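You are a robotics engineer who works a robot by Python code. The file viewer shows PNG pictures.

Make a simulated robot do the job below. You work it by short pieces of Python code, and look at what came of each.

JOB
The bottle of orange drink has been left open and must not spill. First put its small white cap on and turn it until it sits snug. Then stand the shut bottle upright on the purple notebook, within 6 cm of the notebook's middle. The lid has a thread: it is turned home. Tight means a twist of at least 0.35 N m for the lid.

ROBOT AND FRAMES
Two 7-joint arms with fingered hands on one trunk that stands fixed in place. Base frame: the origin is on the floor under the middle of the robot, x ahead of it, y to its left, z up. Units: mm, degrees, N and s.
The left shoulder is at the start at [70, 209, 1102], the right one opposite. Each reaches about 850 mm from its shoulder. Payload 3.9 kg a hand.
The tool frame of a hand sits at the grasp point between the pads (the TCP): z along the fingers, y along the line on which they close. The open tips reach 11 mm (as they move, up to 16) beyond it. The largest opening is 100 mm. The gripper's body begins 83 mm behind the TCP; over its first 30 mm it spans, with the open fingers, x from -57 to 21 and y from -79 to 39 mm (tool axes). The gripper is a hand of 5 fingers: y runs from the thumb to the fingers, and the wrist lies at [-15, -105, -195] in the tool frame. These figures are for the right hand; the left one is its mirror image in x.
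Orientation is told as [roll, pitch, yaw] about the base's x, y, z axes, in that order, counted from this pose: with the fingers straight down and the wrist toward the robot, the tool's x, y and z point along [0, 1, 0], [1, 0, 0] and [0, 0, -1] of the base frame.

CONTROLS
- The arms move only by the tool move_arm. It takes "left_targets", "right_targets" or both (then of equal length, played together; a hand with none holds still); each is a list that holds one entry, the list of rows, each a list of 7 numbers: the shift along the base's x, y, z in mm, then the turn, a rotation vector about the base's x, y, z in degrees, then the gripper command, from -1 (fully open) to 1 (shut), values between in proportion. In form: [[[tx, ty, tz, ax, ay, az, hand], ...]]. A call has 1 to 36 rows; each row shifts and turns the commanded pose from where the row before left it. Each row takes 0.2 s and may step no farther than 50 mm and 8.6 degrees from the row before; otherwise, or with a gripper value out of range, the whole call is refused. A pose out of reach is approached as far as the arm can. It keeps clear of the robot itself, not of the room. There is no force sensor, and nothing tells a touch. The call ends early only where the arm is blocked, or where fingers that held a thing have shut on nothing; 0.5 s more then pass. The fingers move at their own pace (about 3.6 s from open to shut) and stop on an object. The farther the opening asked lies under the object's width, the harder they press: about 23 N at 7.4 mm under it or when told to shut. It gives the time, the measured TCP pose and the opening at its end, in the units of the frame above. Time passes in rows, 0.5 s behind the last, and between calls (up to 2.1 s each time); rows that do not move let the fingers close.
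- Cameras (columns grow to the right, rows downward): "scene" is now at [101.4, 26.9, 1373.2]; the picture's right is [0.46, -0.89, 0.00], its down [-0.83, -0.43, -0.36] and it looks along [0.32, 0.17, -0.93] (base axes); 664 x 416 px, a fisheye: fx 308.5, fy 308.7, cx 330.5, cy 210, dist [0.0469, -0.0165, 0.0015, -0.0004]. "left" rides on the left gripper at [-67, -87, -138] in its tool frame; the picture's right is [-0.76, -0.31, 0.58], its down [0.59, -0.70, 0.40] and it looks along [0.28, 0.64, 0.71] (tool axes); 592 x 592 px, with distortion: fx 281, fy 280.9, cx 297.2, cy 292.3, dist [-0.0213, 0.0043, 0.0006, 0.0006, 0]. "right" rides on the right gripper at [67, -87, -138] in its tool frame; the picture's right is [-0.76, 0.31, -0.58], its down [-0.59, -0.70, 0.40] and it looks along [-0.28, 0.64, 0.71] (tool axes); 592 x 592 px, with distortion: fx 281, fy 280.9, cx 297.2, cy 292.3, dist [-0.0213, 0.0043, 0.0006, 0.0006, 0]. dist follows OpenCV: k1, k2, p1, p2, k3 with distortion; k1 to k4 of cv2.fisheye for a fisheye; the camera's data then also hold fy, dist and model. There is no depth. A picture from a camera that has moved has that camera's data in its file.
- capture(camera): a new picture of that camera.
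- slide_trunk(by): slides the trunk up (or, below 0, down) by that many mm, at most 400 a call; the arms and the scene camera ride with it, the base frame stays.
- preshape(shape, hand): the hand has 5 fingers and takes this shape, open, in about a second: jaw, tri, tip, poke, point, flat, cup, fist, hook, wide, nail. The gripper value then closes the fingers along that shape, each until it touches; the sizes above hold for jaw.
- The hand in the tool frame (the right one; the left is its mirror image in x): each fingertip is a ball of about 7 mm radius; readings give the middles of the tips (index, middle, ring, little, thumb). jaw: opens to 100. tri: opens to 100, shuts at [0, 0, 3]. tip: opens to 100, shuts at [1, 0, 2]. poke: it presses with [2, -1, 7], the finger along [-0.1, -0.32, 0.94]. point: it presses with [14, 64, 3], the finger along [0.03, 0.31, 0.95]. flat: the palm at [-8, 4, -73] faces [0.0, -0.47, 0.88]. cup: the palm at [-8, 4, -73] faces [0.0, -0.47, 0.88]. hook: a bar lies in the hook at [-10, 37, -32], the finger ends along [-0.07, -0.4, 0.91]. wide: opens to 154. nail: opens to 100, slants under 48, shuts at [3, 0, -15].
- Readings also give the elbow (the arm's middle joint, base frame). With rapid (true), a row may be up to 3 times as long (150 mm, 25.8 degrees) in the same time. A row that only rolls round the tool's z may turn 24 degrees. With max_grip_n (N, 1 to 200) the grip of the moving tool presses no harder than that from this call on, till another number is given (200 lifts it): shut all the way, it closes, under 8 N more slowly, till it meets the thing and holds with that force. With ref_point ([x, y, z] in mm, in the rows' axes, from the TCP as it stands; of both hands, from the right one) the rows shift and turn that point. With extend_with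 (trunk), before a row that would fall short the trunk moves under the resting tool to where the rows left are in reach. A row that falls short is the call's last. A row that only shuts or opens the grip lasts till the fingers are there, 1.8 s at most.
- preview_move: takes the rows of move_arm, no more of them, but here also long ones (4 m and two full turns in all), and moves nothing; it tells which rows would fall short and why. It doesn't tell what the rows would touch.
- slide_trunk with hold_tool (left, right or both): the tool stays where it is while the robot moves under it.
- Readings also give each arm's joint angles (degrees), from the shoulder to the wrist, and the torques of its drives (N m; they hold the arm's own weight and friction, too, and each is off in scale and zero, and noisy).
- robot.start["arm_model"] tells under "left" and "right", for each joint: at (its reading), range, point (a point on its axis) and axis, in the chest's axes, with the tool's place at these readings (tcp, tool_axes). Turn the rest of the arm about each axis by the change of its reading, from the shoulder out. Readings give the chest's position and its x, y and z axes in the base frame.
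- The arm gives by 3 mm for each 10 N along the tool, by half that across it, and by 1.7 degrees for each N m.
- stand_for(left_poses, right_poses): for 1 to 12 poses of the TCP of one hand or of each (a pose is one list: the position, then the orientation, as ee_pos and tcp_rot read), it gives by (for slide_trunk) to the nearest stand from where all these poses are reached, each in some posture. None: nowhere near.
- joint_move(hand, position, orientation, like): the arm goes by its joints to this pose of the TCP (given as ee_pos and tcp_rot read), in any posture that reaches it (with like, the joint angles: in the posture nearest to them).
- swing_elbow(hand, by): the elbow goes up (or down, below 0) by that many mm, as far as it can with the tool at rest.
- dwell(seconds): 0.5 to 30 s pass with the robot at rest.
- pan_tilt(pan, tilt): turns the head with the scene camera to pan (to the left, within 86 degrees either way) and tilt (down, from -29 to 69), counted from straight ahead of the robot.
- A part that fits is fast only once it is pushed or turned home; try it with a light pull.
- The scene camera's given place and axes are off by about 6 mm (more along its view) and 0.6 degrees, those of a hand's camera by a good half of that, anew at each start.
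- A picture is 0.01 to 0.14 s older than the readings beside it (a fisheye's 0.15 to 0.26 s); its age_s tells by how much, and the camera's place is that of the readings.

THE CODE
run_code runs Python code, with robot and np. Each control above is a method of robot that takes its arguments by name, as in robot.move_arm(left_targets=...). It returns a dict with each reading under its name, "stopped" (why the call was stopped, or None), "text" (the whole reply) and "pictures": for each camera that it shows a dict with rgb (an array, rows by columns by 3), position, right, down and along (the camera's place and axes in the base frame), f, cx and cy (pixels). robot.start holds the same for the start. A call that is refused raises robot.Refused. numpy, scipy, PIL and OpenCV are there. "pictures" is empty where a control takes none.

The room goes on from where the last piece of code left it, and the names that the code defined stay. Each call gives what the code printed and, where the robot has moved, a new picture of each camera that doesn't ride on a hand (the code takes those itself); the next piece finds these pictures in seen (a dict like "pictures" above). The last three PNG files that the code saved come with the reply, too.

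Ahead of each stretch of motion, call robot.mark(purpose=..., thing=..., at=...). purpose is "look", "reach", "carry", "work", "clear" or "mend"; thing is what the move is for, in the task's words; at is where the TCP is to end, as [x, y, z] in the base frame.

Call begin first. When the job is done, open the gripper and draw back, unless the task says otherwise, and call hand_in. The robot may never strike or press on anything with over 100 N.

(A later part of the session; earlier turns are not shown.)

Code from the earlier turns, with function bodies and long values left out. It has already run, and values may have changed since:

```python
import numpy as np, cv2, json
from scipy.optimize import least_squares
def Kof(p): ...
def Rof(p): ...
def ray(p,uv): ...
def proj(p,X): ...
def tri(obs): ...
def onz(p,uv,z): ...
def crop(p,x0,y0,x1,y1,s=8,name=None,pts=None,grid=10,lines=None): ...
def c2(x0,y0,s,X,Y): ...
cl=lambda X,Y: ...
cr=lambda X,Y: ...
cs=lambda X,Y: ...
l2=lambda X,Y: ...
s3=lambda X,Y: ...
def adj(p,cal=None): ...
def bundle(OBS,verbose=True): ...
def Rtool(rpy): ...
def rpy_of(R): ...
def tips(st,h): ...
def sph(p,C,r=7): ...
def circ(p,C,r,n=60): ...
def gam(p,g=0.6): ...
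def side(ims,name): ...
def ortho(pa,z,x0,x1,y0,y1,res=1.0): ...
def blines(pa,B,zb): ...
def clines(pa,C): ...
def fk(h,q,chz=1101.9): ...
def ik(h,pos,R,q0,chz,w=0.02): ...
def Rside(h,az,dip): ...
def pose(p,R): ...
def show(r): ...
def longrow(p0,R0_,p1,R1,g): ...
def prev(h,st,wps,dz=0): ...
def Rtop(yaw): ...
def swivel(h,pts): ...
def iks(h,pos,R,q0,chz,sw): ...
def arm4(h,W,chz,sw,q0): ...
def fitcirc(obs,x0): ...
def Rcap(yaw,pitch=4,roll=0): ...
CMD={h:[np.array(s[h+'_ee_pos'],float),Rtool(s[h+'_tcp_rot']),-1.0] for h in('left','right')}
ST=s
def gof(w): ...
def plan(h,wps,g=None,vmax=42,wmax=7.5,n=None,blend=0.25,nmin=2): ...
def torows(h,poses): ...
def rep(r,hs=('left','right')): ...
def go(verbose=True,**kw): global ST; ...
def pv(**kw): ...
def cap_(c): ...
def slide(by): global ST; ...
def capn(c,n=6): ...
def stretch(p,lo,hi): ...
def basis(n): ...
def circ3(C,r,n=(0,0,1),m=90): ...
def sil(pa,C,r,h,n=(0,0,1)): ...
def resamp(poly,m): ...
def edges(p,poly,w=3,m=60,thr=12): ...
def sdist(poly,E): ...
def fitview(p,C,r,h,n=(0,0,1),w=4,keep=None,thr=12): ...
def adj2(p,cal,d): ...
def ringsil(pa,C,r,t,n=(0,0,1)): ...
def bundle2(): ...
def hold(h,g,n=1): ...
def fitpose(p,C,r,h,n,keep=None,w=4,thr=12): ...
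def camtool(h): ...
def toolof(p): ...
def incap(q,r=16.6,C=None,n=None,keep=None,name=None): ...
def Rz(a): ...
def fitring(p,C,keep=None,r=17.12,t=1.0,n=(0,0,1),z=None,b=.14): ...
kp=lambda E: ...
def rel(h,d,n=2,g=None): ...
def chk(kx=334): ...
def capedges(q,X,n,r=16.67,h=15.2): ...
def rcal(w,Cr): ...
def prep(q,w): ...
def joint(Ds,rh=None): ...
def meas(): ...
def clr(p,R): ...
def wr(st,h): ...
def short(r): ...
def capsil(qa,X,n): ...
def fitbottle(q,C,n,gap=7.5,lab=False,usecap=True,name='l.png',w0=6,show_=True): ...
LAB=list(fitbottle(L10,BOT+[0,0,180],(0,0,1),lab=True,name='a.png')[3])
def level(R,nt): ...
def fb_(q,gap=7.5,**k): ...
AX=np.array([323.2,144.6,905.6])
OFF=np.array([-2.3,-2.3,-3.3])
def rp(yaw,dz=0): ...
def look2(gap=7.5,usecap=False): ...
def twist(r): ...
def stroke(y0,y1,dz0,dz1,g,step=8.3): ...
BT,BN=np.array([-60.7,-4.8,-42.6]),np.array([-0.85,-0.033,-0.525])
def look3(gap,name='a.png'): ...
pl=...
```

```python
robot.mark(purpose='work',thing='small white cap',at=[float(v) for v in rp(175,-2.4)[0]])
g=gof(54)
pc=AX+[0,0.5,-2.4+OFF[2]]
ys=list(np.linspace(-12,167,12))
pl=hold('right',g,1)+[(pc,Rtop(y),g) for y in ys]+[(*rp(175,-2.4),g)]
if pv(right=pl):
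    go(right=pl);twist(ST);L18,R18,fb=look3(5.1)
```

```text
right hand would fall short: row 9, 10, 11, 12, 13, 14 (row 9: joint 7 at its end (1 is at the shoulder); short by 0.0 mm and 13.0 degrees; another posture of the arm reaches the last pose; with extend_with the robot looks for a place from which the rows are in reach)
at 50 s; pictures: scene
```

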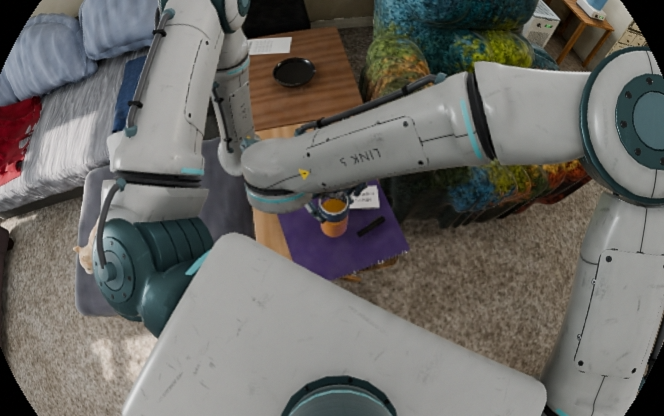

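```python
for step in (8.3,6):
    print(step);pv(right=hold('right',g,1)+stroke(-20,170,-2.4,-2.4,g,step))
for ye in (75,80,85,90):
    print(ye);pv(right=hold('right',g,1)+stroke(-20,ye,-2.4,-2.4,g)+stroke(ye,-20,-2.4,-3.5,g))
for nn in (9,10,14,17,20):
    print(nn);pv(right=hold('right',g,1)+[(pc,Rtop(y),g) for y in np.linspace(-12,167,nn)]+[(*rp(175,-2.4),g)])
```

```text
8.3
right hand would fall short: row 16, 17, 18, 19, 20, 21, 22, 23, 24, 25 (row 16: joint 7 at its end (1 is at the shoulder); short by 1.0 mm and 8.0 degrees; another posture of the arm reaches the last pose; with extend_with the robot looks for a place from which the rows are in reach)
6
right hand would fall short: row 21, 22, 23, 24, 25, 26, 27, 28, 29, 30, 31, 32, 33, 34 (row 21: joint 7 at its end (1 is at the shoulder); short by 2.0 mm and 6.0 degrees; another posture of the arm reaches the last pose; with extend_with the robot looks for a place from which the rows are in reach)
75
every row is in reach
80
every row is in reach
85
every row is in reach
90
every row is in reach
9
right hand would fall short: row 7, 8, 9, 10, 11 (row 7: joint 7 at its end (1 is at the shoulder); short by 1.0 mm and 11.0 degrees; another posture of the arm reaches the last pose; with extend_with the robot looks for a place from which the rows are in reach)
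10
right hand would fall short: row 8, 9, 10, 11, 12 (row 8: joint 7 at its end (1 is at the shoulder); short by 1.0 mm and 19.0 degrees; another posture of the arm reaches the last pose; with extend_with the robot looks for a place from which the rows are in reach)
14
right hand would fall short: row 10, 11, 12, 13, 14, 15, 16 (row 10: joint 7 at its end (1 is at the shoulder); short by 0.0 mm and 10.0 degrees; another posture of the arm reaches the last pose; with extend_with the robot looks for a place from which the rows are in reach)
17
right hand would fall short: row 12, 13, 14, 15, 16, 17, 18, 19 (row 12: joint 7 at its end (1 is at the shoulder); short by 1.0 mm and 12.0 degrees; another posture of the arm reaches the last pose; with extend_with the robot looks for a place from which the rows are in reach)
20
right hand would fall short: row 13, 14, 15, 16, 17, 18, 19, 20, 21, 22 (row 13: joint 7 at its end (1 is at the shoulder); short by 1.0 mm and 3.0 degrees; another posture of the arm reaches the last pose; with extend_with the robot looks for a place from which the rows are in reach)
at 50 s; pictures: scene
```

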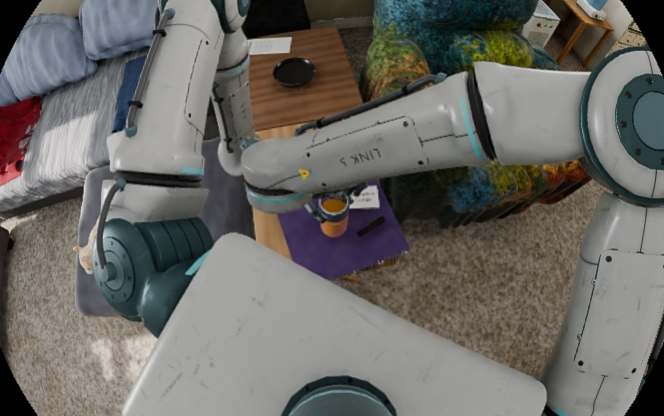

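```python
robot.mark(purpose='work',thing='small white cap',at=[float(v) for v in rp(85,-2.4)[0]])
pl=hold('right',g,1)+stroke(-20,85,-2.4,-2.4,g)
if pv(right=pl):
    go(right=pl);twist(ST);L18,R18,fb=look3(5.1);FREE85=ST
```

```text
every row is in reach
t 54.1 stopped None chest [0.1, -1.2, 1142.5]
right
  ee_pos=[321.0, 148.0, 900.6]
  tcp_rot=[-0.1, 0.1, 85.0]
  opening=55.3
  elbow=[307.7, -217.9, 1307.6]
  joint angles=[129.0, 6.5, 53.8, 121.0, 93.7, 14.1, -160.0]
  joint torques=[11.13, 4.18, 6.1, -3.35, -0.07, -0.5, 0.05]
  fingertips=[[5.3, 33.5, 3.7], [-10.9, 35.4, 4.3], [-26.7, 33.9, -0.2], [-41.8, 35.4, -13.7], [0.4, -34.5, 2.8]]
  cmd [321.1 147.1 899.9] [ 0.  0. 85.]
 ! right joints allow a turn about the tool's z of: [0.0, 0.0]
wrist moment {'left': array([-1.58, -0.33,  0.01]), 'right': array([ 0.73, -0.26, -0.21])} left torques [13.21, -2.23, 0.1, 0.41, -0.19, 1.23, 0.1] left [323.0, 137.6, 810.8] [-58.6, 2.2, -25.0] 49.2
ring [323.4 144.2 884. ] axis [0.024 0.021 0.999] gap 5.2 lab [-45.89  28.72] res 0.11 | in tool [-59.7  -4.1 -43.7] [-0.839 -0.029 -0.544]
top [323.9 144.6 904.2] in right tool [-2.5 -3.5 -4.9]
at 54 s; pictures: scene, a.png
```

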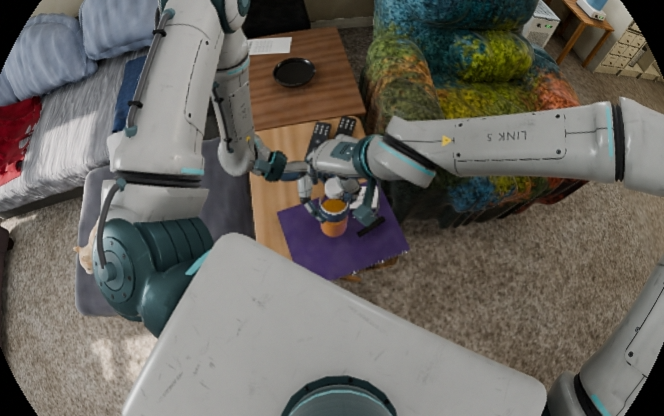

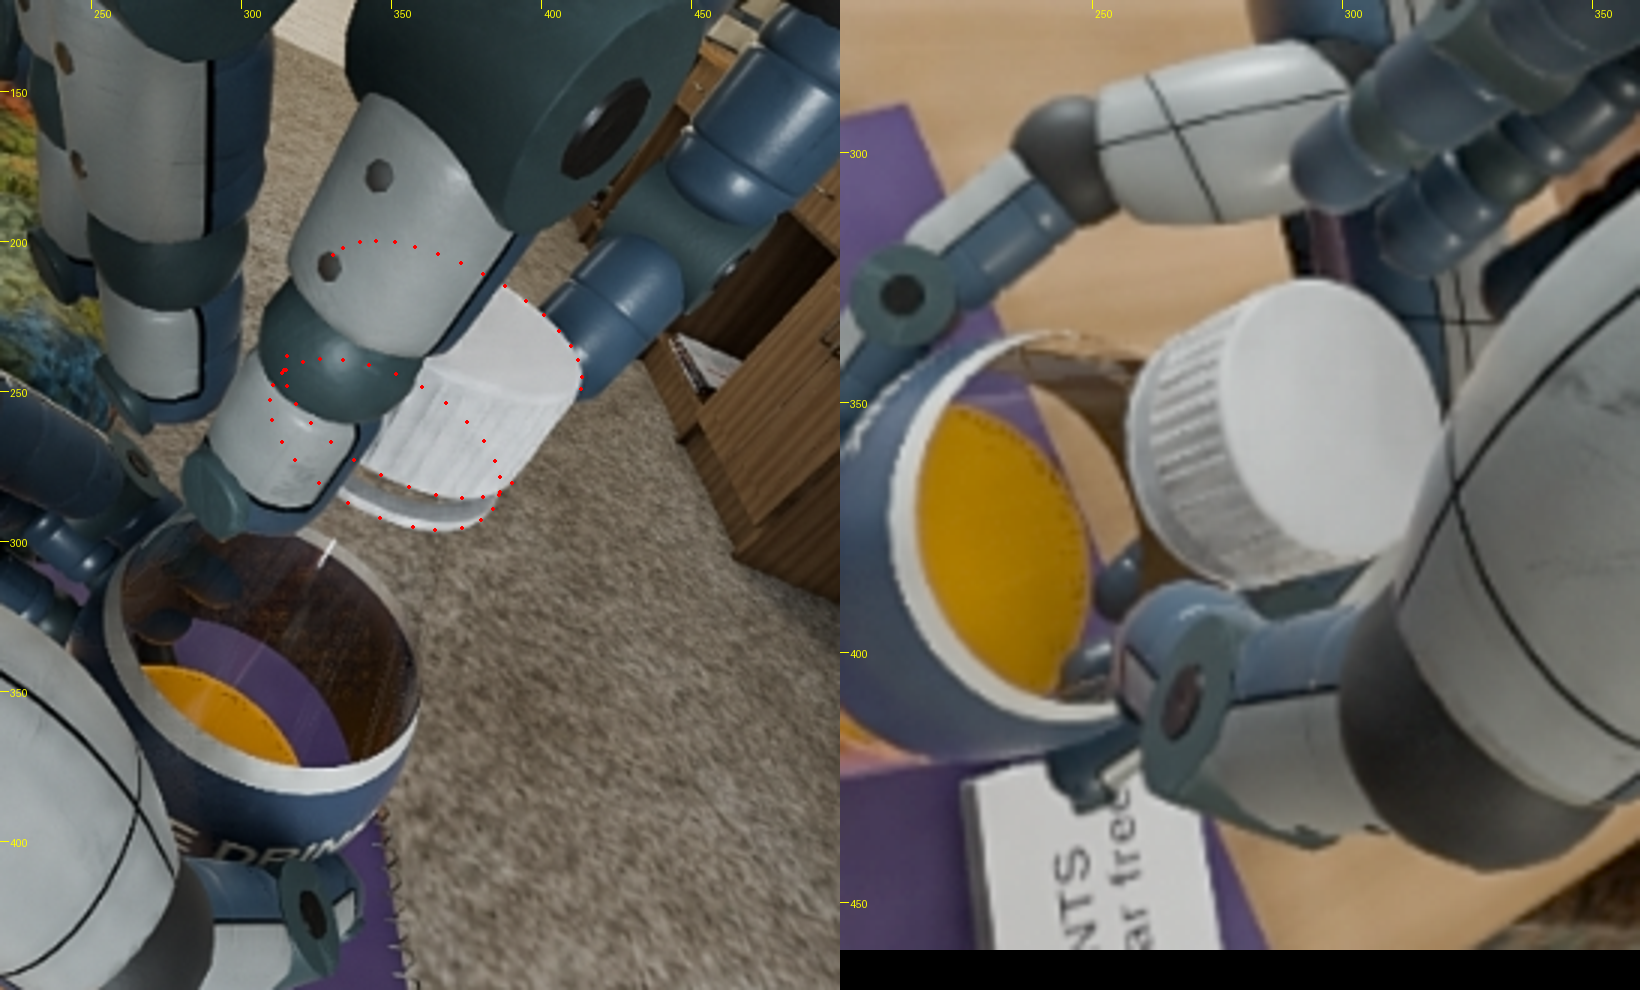

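```python
AX=np.array([323.4,144.2,905.8]);OFF=np.array([-1.7,-2.6,-3.3]);gs=gof(10)
BT,BN=fb[4],fb[5]
pl=hold('right',gs,2)+stroke(85,20,-2.4,-3.1,gs)
if pv(right=pl):
    go(right=pl);twist(ST);print(ST['left_fingertips']);L19,R19,fb=look3(4.5)
```

```text
every row is in reach
t 57.5 stopped None chest [0.6, -0.1, 1141.9]
right
  ee_pos=[324.9, 146.9, 900.2]
  tcp_rot=[0.2, -0.1, 20.2]
  opening=16.9
  elbow=[303.5, -154.7, 1307.5]
  joint angles=[127.9, -5.2, 65.3, 123.8, 49.4, 69.5, -80.5]
  joint torques=[10.53, 5.64, 4.32, -3.82, -0.32, 0.94, 0.24]
  fingertips=[[5.9, 11.7, 2.6], [-10.0, 17.0, 3.7], [-26.7, 9.7, 0.5], [-43.1, 12.0, -12.0], [-4.5, -24.0, 1.9]]
  cmd [325.3 146.7 899.4] [ 0.  0. 20.]
 ! right joints allow a turn about the tool's z of: [40.0, -60.0]
wrist moment {'left': array([-1.56, -0.41, -0.04]), 'right': array([-0.1 , -1.12, -0.67])} left torques [13.21, -1.44, -1.07, 0.58, -0.23, 1.18, -0.01] left [322.9, 137.6, 810.7] [-58.2, 2.5, -25.6] 49.0
[[-7.0, 33.8, 4.2], [11.8, 35.1, 4.2], [27.9, 33.5, 0.9], [43.0, 28.0, -12.2], [0.0, -35.5, 3.8]]
ring [322.9 141.3 884.9] axis [ 0.017 -0.032  0.999] gap 4.66 lab [-45.89  28.72] res 0.14 | in tool [-61.7  -2.1 -41.2] [-0.861 -0.013 -0.508]
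top [323.2 140.7 904.5] in right tool [-5.6 -4.6 -4.2]
at 58 s; pictures: scene, a.png
```

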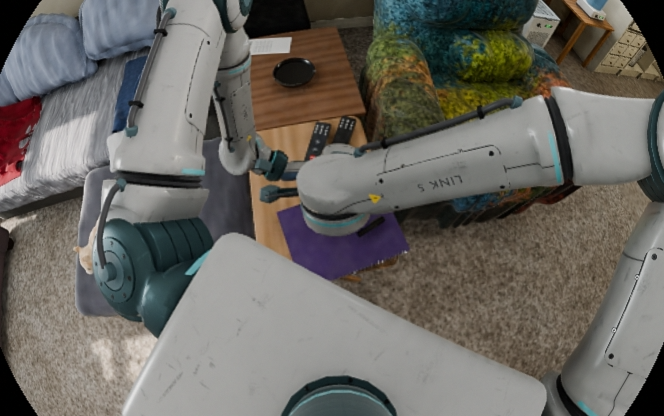

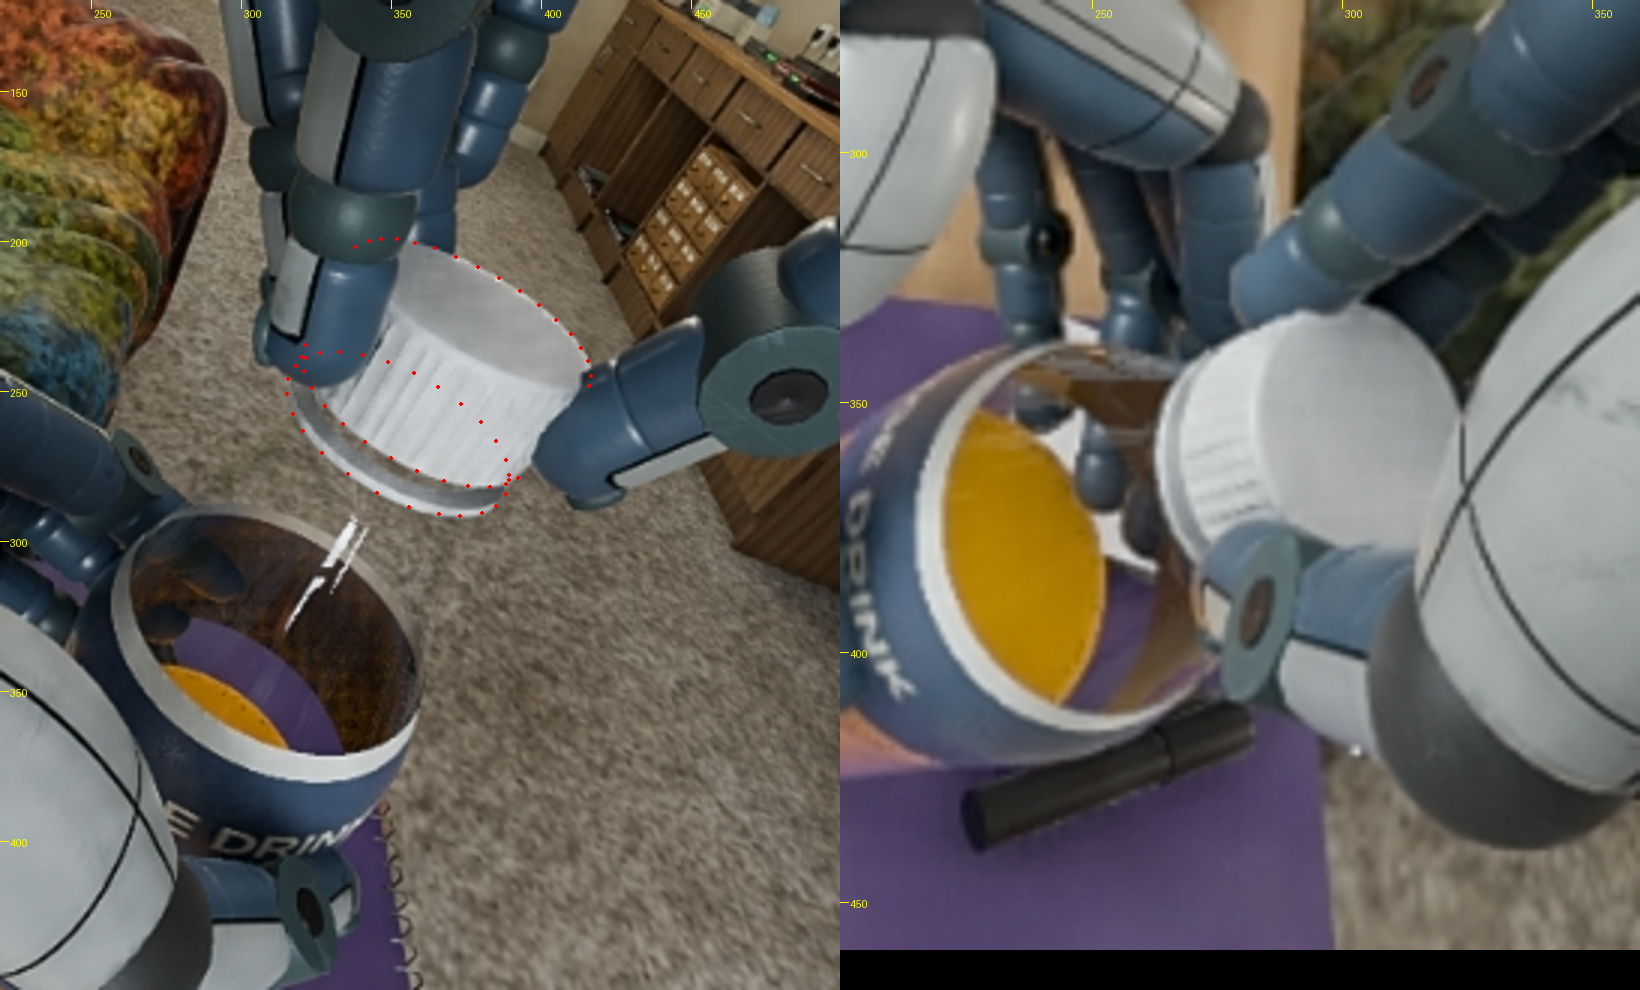

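```python
LOAD=[ST]
pl=stroke(20,3,-3.1,-3.1,gs,step=5)
if pv(right=pl):
    go(right=pl);twist(ST);print(ST['left_fingertips']);BT,BN=fb[4],fb[5];L20,R20,fb=look3(4.5);LOAD.append(ST)
```

```text
every row is in reach
t 59.2 stopped None chest [0.6, -0.1, 1141.9]
right
  ee_pos=[328.2, 148.4, 900.9]
  tcp_rot=[-0.1, -0.2, 2.6]
  opening=2.3
  elbow=[297.9, -126.1, 1306.6]
  joint angles=[128.3, -10.8, 67.3, 118.7, 55.4, 80.7, -73.5]
  joint torques=[8.08, 4.53, 4.57, -1.64, 0.08, 0.18, 0.03]
  fingertips=[[5.9, 4.0, 0.8], [-11.2, 5.1, 3.7], [-27.1, 8.6, -0.2], [-43.3, 2.3, -12.9], [3.8, -9.6, 1.0]]
  cmd [325.9 146.  899.4] [0. 0. 3.]
 ! right joints allow a turn about the tool's z of: [20.0, -70.0]
wrist moment {'left': array([-2.  , -0.44,  0.64]), 'right': array([-0.12, -0.06, -0.13])} left torques [14.37, -0.83, 0.05, -0.6, 0.36, 1.94, 0.39] left [320.2, 138.5, 809.9] [-57.9, 1.7, -25.1] 49.0
[[-6.4, 33.3, 3.3], [10.8, 33.7, 3.7], [27.8, 33.7, 0.0], [41.3, 28.7, -11.5], [2.6, -37.5, 4.2]]
ring [321.7 140.5 883.9] axis [0.088 0.004 0.996] gap 7.0 lab [-45.89  28.72] res 0.51 | in tool [-61.1  -1.7 -41. ] [-0.825  0.046 -0.563]
top [323.7 140.6 905.8] in right tool [-6.9 -3.9 -5.1]
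at 59 s; pictures: scene, a.png
```

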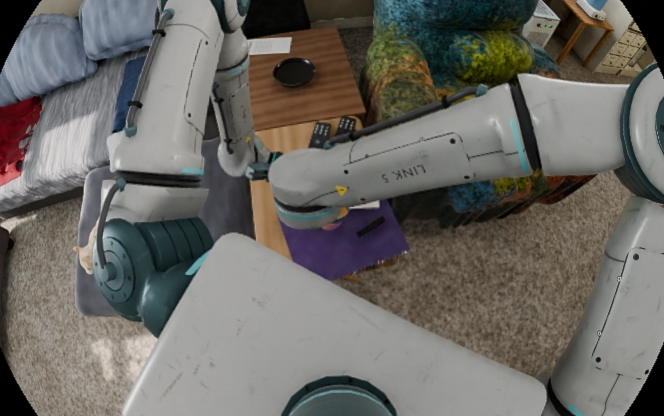

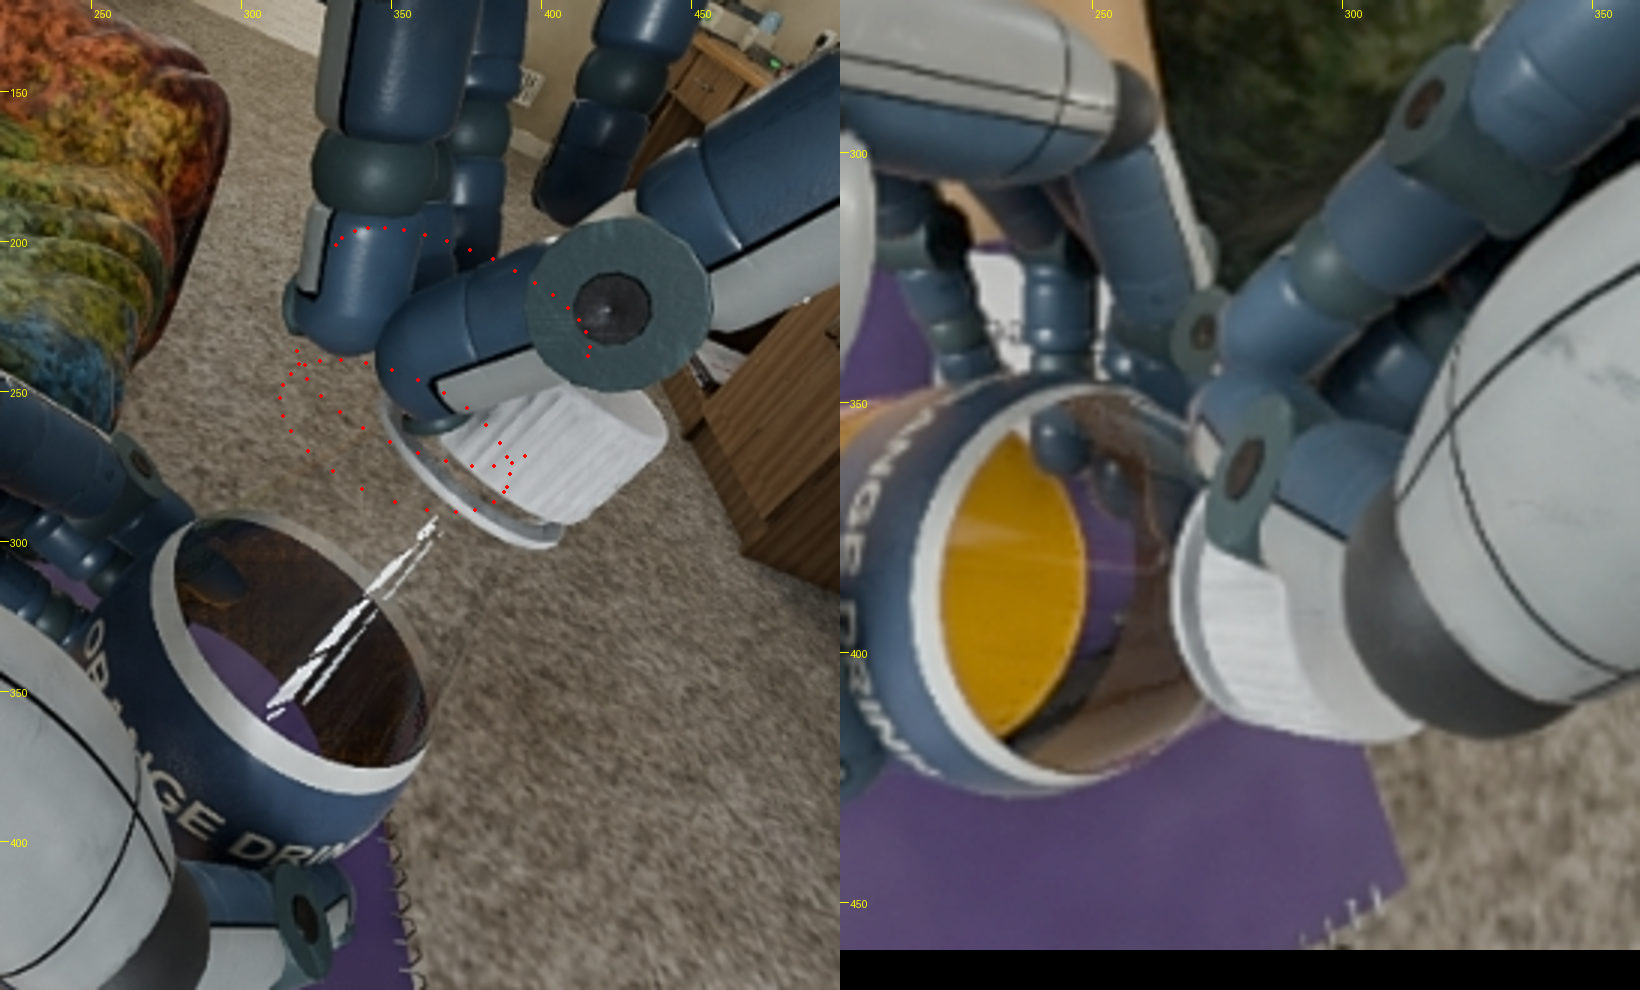

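```python
qa=adj(L20);o,R=toolof(L20)
def init_from(q,uv_ring,uv_lab,d1,d2):
    qa=adj(q);o1,r1=ray(qa,uv_ring);_,r2=ray(qa,uv_lab);c=o1+r1*d1;l=o1+r2*d2;n=c-l;print(np.linalg.norm(n));return c,n/np.linalg.norm(n)
c,n=init_from(L20,(377,274),(316,336),133,143)
fb=fitbottle(L20,c,n,4.4,usecap=False,name='a.png',w0=7)
S20=capn('scene',2)
side([crop(gam(R20,.8),100,200,450,550,3,grid=50),crop(S20,240,120,440,300,4,grid=50)],'b.png')
print(tips(ST,'right').round(1));print(tips(ST,'left').round(1))
```

```text
42.616013452682694
ring [314.  127.7 880.6] axis [-0.14  -0.503  0.853] gap 4.4 lab [-45.89  28.72] res 0.39 | in tool [-66.1  -3.2 -26.6] [-0.998  0.059 -0.017]
[[331.9 154.5 900.1]
 [333.8 137.4 897.2]
 [338.  121.7 901.2]
 [332.4 105.3 913.9]
 [318.4 151.8 899.9]]
[[347.8 118.7 812.6]
 [351.5 126.7 797.8]
 [356.3 137.9 785.4]
 [358.8 155.4 780.2]
 [285.2 152.5 806.6]]
at 59 s; pictures: a.png, b.png
```

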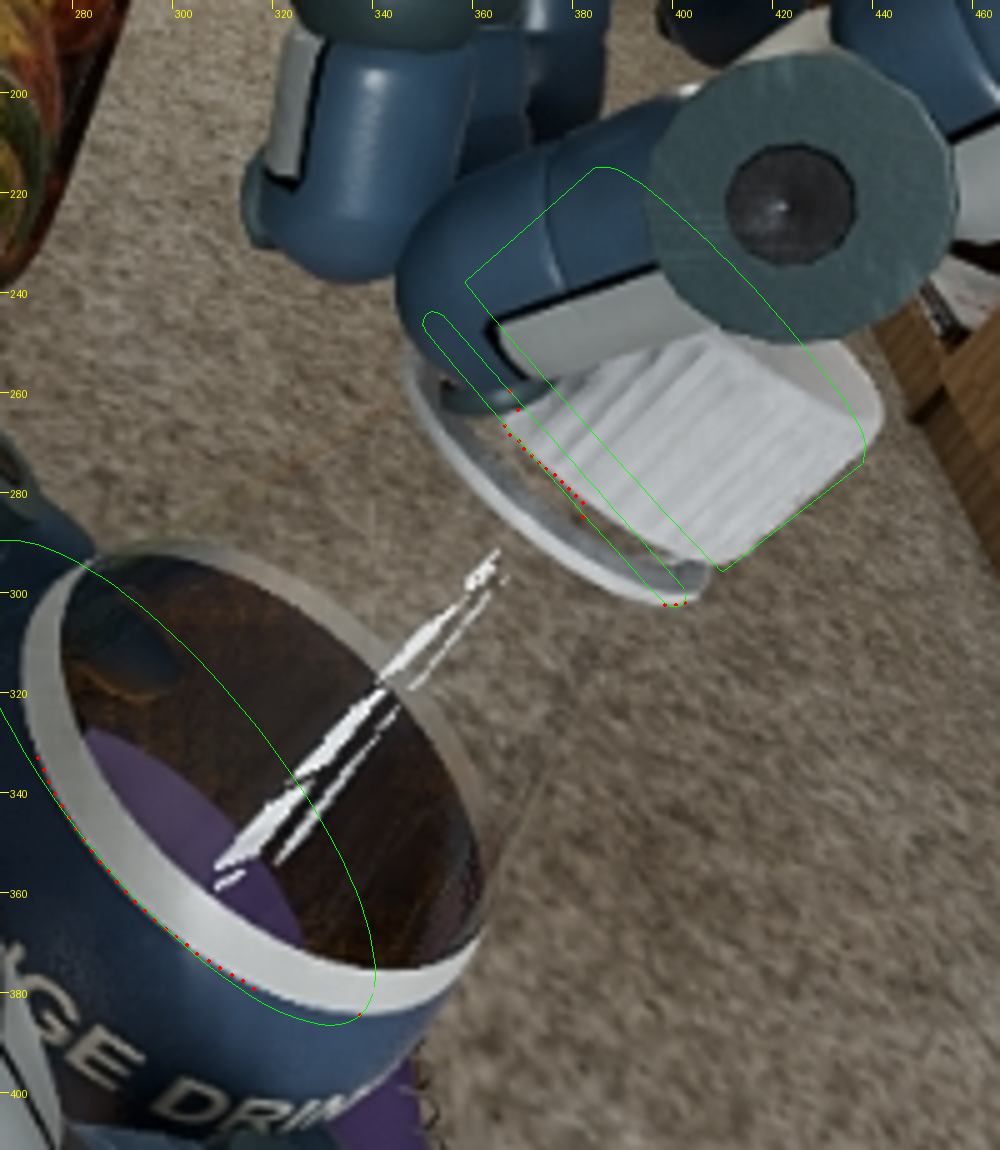

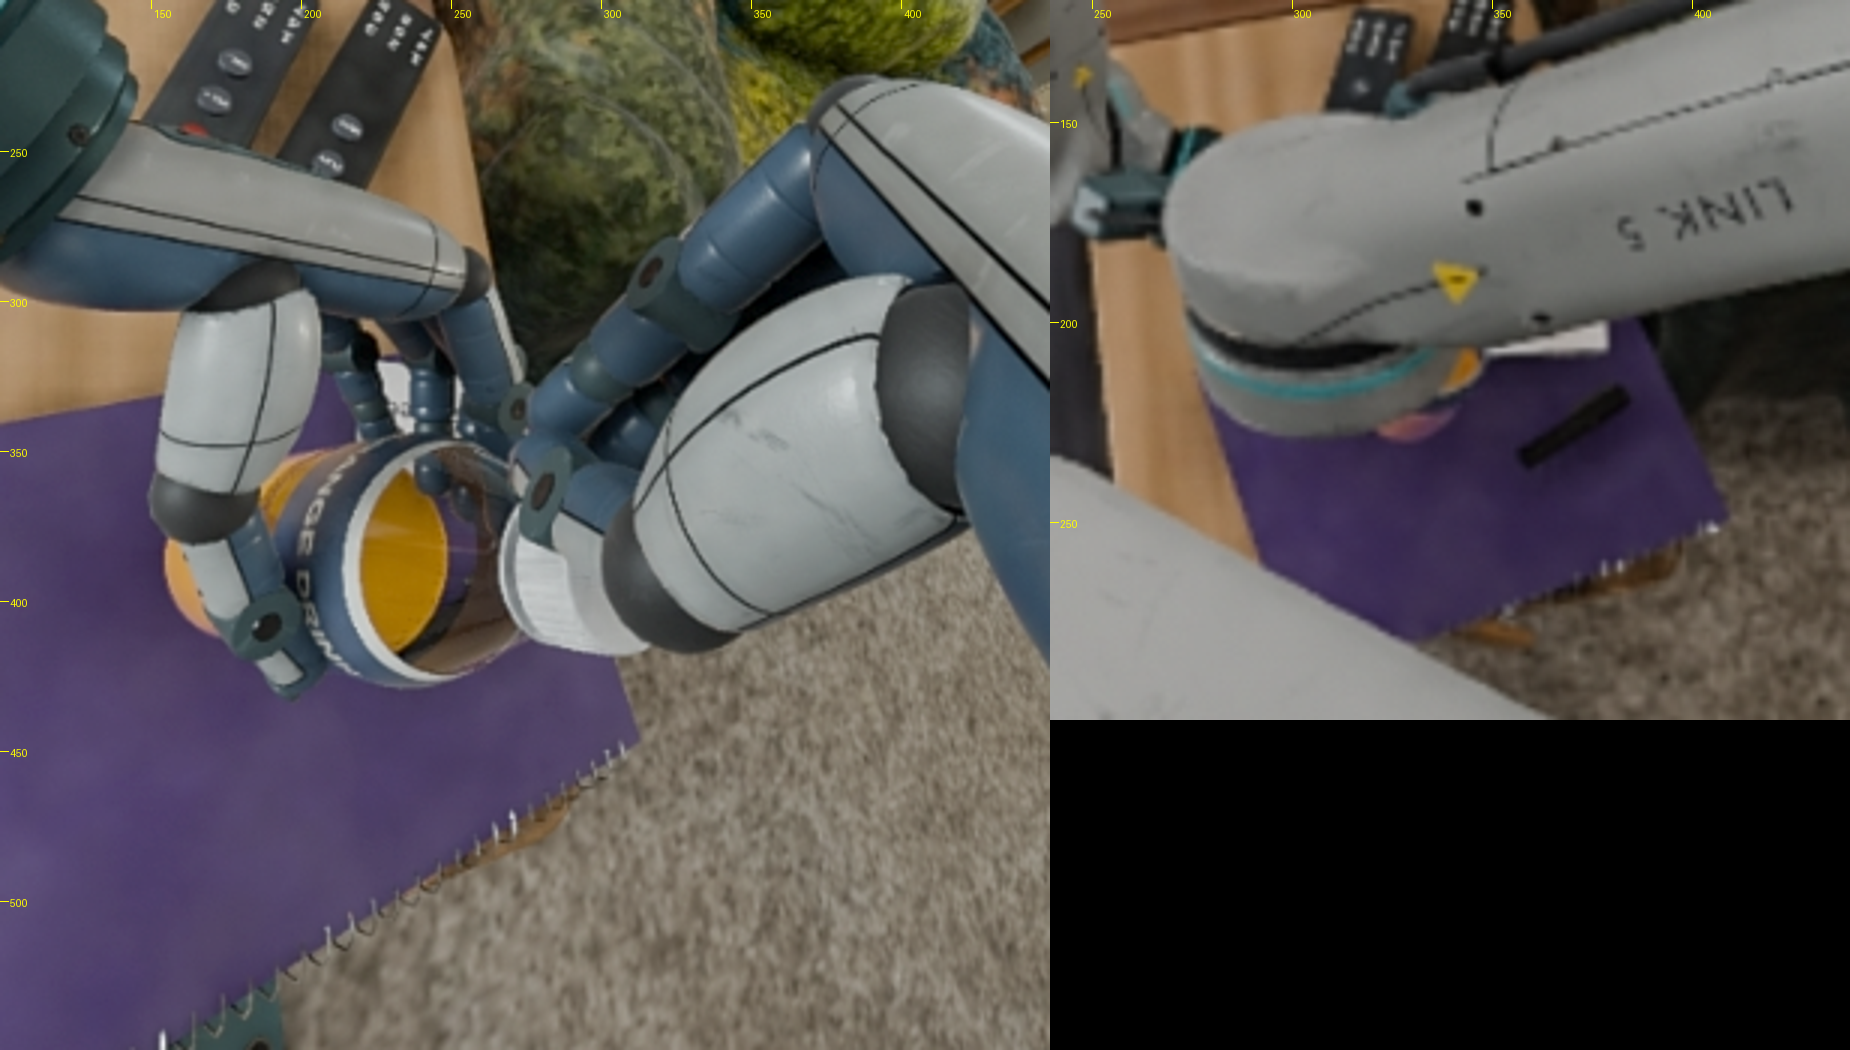

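```python
def manfit(q,Er,El,Ec,c,n,gap=4.5):
    qa=adj(q);a,b,n0=basis(n);N=lambda x:(n0+a*x[3]+b*x[4])/np.linalg.norm(n0+a*x[3]+b*x[4])
    def f(x):
        n=N(x);c=x[:3]
        return np.r_[sdist(capsil(qa,c+(x[5]+15)*n,n),Ec),sdist(ringsil(qa,c,17.12,1,n),Er),sdist(sil(qa,c+LAB[0]*n,LAB[1],.01,n),El)]
    so=least_squares(f,np.r_[c,0,0,gap],x_scale='jac');print(np.abs(so.fun).max().round(1));return so.x[:3],N(so.x),so.x[5]
A=lambda L_:np.array([c2(266,182,5,*u) for u in L_])
c,n,gp=manfit(L20,A([(408,360),(415,410),(450,467),(510,523),(580,573),(640,600),(685,605),(708,585)]),A([(22,680),(38,760),(80,840),(150,915),(250,985),(360,1014),(440,1000),(470,965),(50,590)]),A([(884,410),(870,445),(730,555),(690,562),(600,515),(510,425),(845,350)]),c,n)
print(c.round(1),n.round(3),gp,'top',(c+(gp+15)*n).round(1),'base',(c-180*n).round(1))
T=tips(ST,'left')-c;h=T@n;print((h+180).round(1),(T-np.outer(h,n)).round(1),np.linalg.norm(T-np.outer(h,n),axis=1).round(1))
C20,N20=c,n
wa=adj(R20)
crop(gam(R20,.8),120,270,360,470,5,'b.png',grid=50,lines=[capsil(wa,c+(gp+15)*n,n),sil(wa,c+LAB[0]*n,LAB[1],.01,n),sil(wa,c-178*n,31.5,.01,n)])
```

```text
2.0
[312.9 130.6 882.9] [-0.093 -0.176  0.98 ] 4.62198926838582 top [311.1 127.2 902.1] base [329.7 162.3 706.5]
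[110.   93.7  79.1  70.7 104. ] [[ 28.4 -24.2  -1.7]
 [ 30.5 -19.1  -0.5]
 [ 34.  -10.5   1.3]
 [ 35.7   5.5   4.4]
 [-34.8   8.5  -1.8]] [37.3 36.  35.6 36.4 35.9]
at 59 s; pictures: b.png
```

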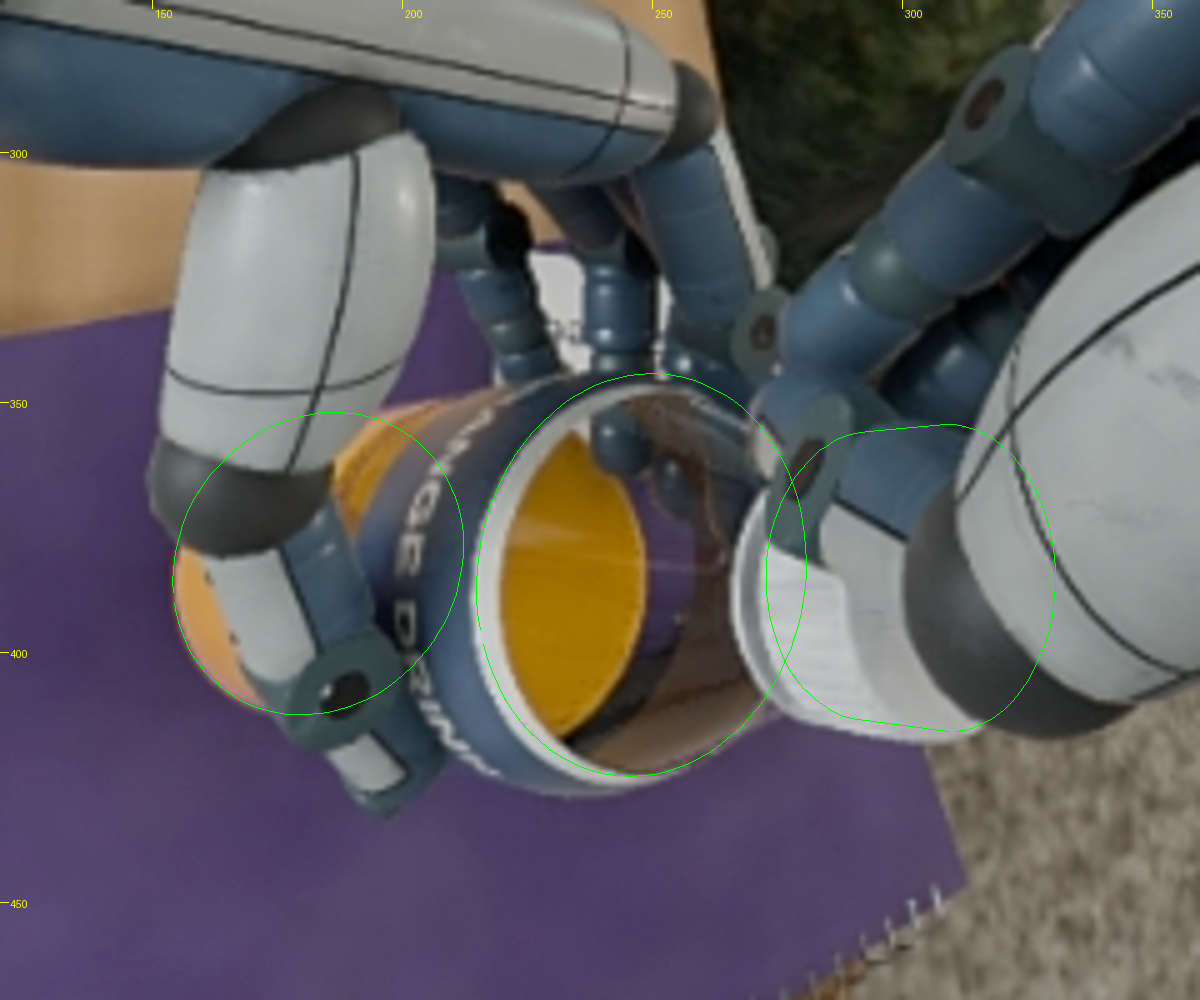

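```python
p1=CMD['right'][0]+[1,5,14];p2=rp(20,22)[0]
robot.mark(purpose='mend',thing='small white cap',at=[float(v) for v in p2])
pl=[(CMD['right'][0]+[.5,2.5,5],CMD['right'][1],gs),(p1,CMD['right'][1],gs),(p1*.4+p2*.6,Rtop(9),gof(58)),(p2,Rtop(16),gof(58)),(p2,Rtop(20),gof(58))]
if pv(right=pl):
    go(right=pl);twist(ST);print(ST['left_fingertips']);FREE20=ST
    L21=capn('left',3);R21=capn('right',2)
    side([crop(L21,220,120,500,450,3,grid=50),crop(gam(R21,.75),160,270,360,470,5,grid=50)],'a.png')
```

```text
every row is in reach
t 60.6 stopped None chest [0.7, -0.2, 1141.9]
right
  ee_pos=[325.0, 146.0, 924.0]
  tcp_rot=[-0.2, -0.3, 20.2]
  opening=57.4
  elbow=[297.5, -167.4, 1318.9]
  joint angles=[130.0, -2.6, 68.1, 124.6, 52.8, 70.7, -84.3]
  joint torques=[9.55, 5.78, 5.23, -3.2, -0.63, 0.01, 0.05]
  fingertips=[[6.0, 35.8, 4.1], [-11.4, 36.2, 3.9], [-28.2, 35.9, -0.1], [-42.5, 37.0, -14.3], [0.4, -36.9, 3.2]]
  cmd [325.3 146.7 924.5] [ 0.  0. 20.]
 ! right joints allow a turn about the tool's z of: [40.0, -50.0]
wrist moment {'left': array([-1.65, -0.42,  0.04]), 'right': array([ 0.37, -0.7 ,  0.02])} left torques [13.3, -1.62, 0.23, 0.43, -0.17, 1.3, 0.06] left [321.9, 137.6, 811.6] [-58.4, 1.9, -25.0] 48.1
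[[-6.4, 33.8, 3.6], [10.4, 33.6, 3.6], [26.7, 33.7, 1.0], [41.3, 28.7, -11.5], [-1.4, -35.5, 3.8]]
at 61 s; pictures: scene, a.png
```

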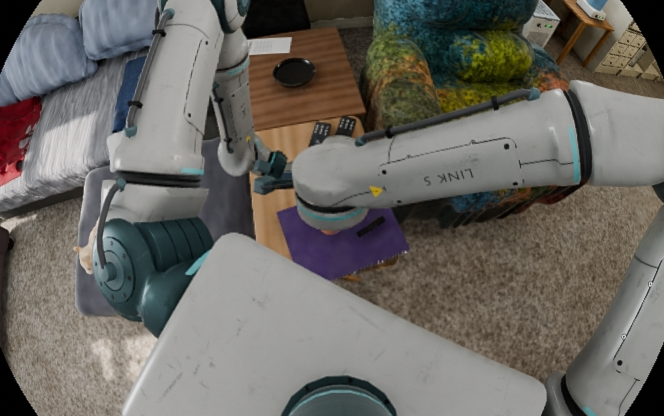

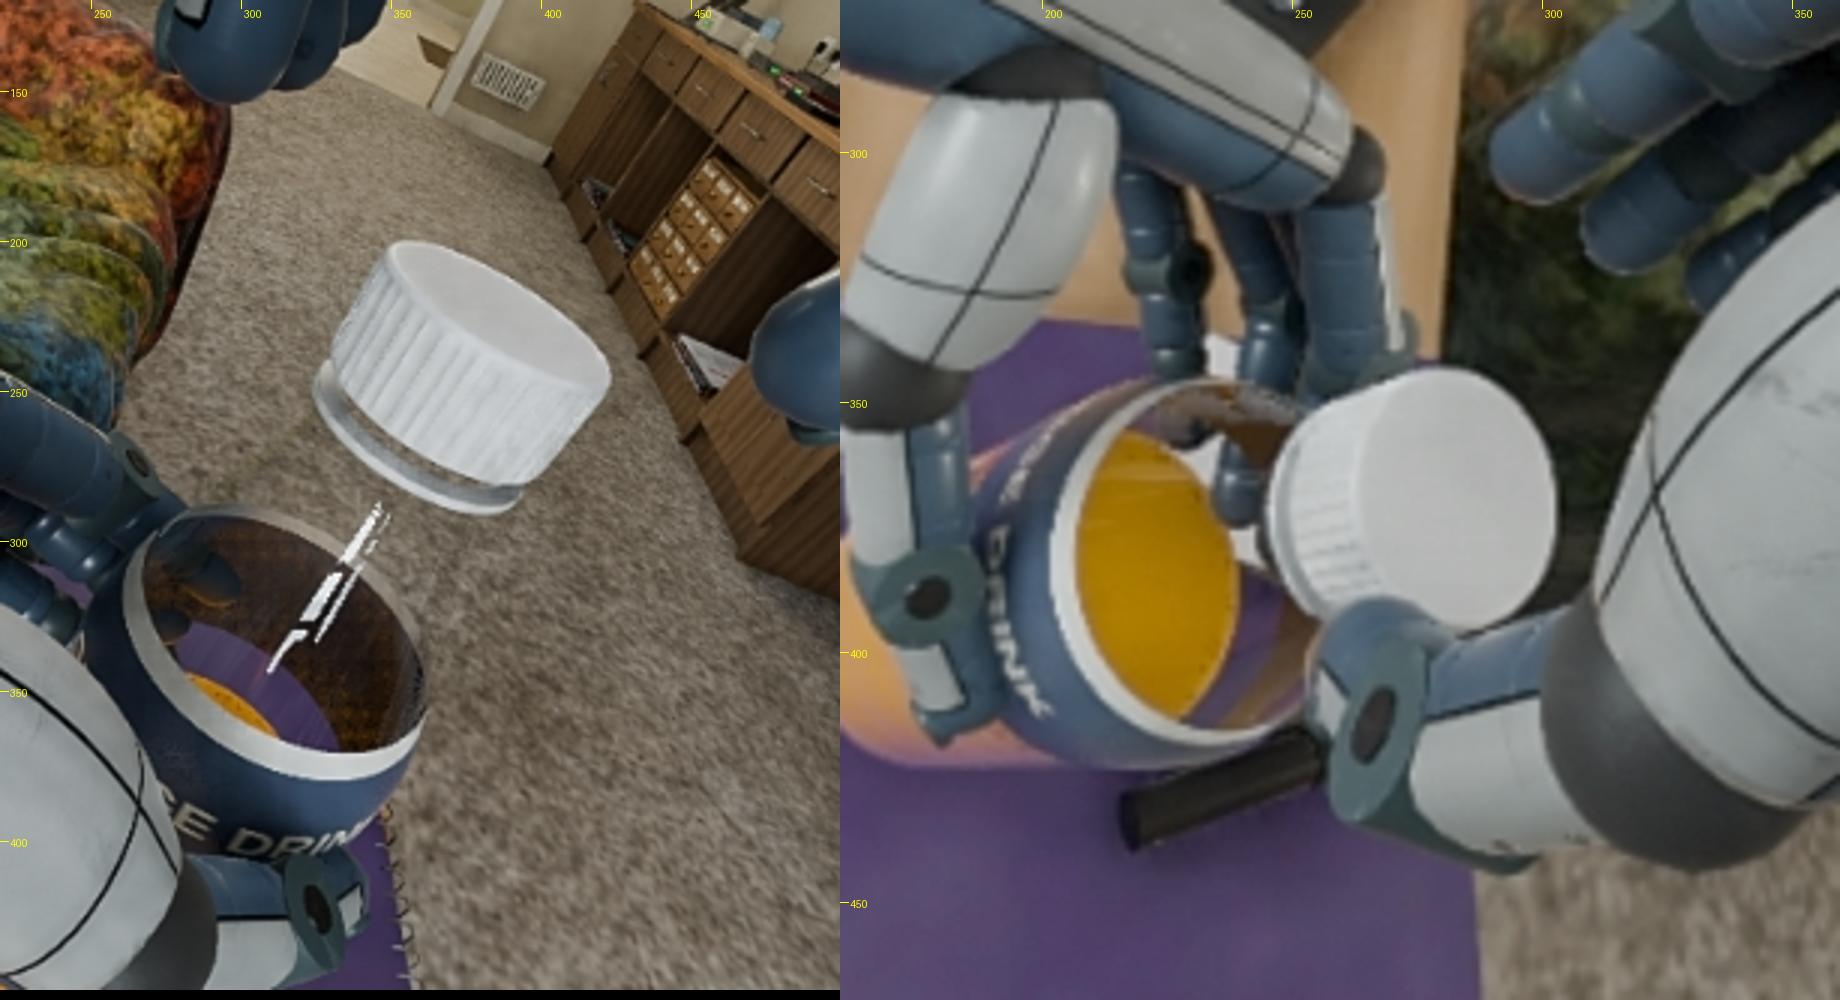

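```python
c,n=init_from(L21,(359,265),(311,335),127,140)
fb=fitbottle(L21,c,(0,-0.06,1),4.6,name='a.png',w0=8);BT,BN=fb[4],fb[5]
def Jt(r,h,P_):
    _,_,pts,axs=fk(h,r[h+'_joint angles'],r['chest position'][2]);return np.c_[np.cross(axs,P_-pts),axs]
LFREE=np.mean([[13.17,-1.85,0.62,0.06,-0.24,1.34,0.04],[13.99,-2.37,-0.21,0.62,-0.28,1.34,0.09],[13.21,-2.23,0.1,0.41,-0.19,1.23,0.1],FREE20['left_joint torques']],0)
SG=np.array([.55,.55,.45,.35,.07,.07,.06])
def wrench(r,rfree,P_,lfree=None):
    A=np.r_[Jt(r,'right',P_)/SG[:,None],-Jt(r,'left',P_)/SG[:,None]];b=np.r_[(np.array(r['right_joint torques'])-rfree)/SG,(np.array(r['left_joint torques'])-(LFREE if lfree is None else lfree))/SG]
    x=np.linalg.lstsq(A,b,rcond=None)[0];print('F,M',x.round(2),'sd',np.sqrt(np.diag(np.linalg.inv(A.T@A))).round(2),'res',(A@x-b).round(1));return x
wrench(LOAD[0],np.array(FREE20['right_joint torques']),np.array([323.2,140.7,897]))
```

```text
41.53838988691522
ring [322.7 139.3 884.2] axis [ 0.003 -0.071  0.997] gap 4.68 lab [-45.89  28.72] res 0.12 | in tool [-63.8  -2.  -38.4] [-0.883 -0.002 -0.469]
F,M [ 0.   -0.    0.   -0.07  0.06 -0.39] sd [0.   0.   0.   0.17 0.06 0.08] res [-0.8  2.2 -1.3  0.1  0.  -0.5 -0.2 -0.6 -0.3  0.4  0.2  0.4 -0.1  0.1]
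at 61 s; pictures: a.png
```

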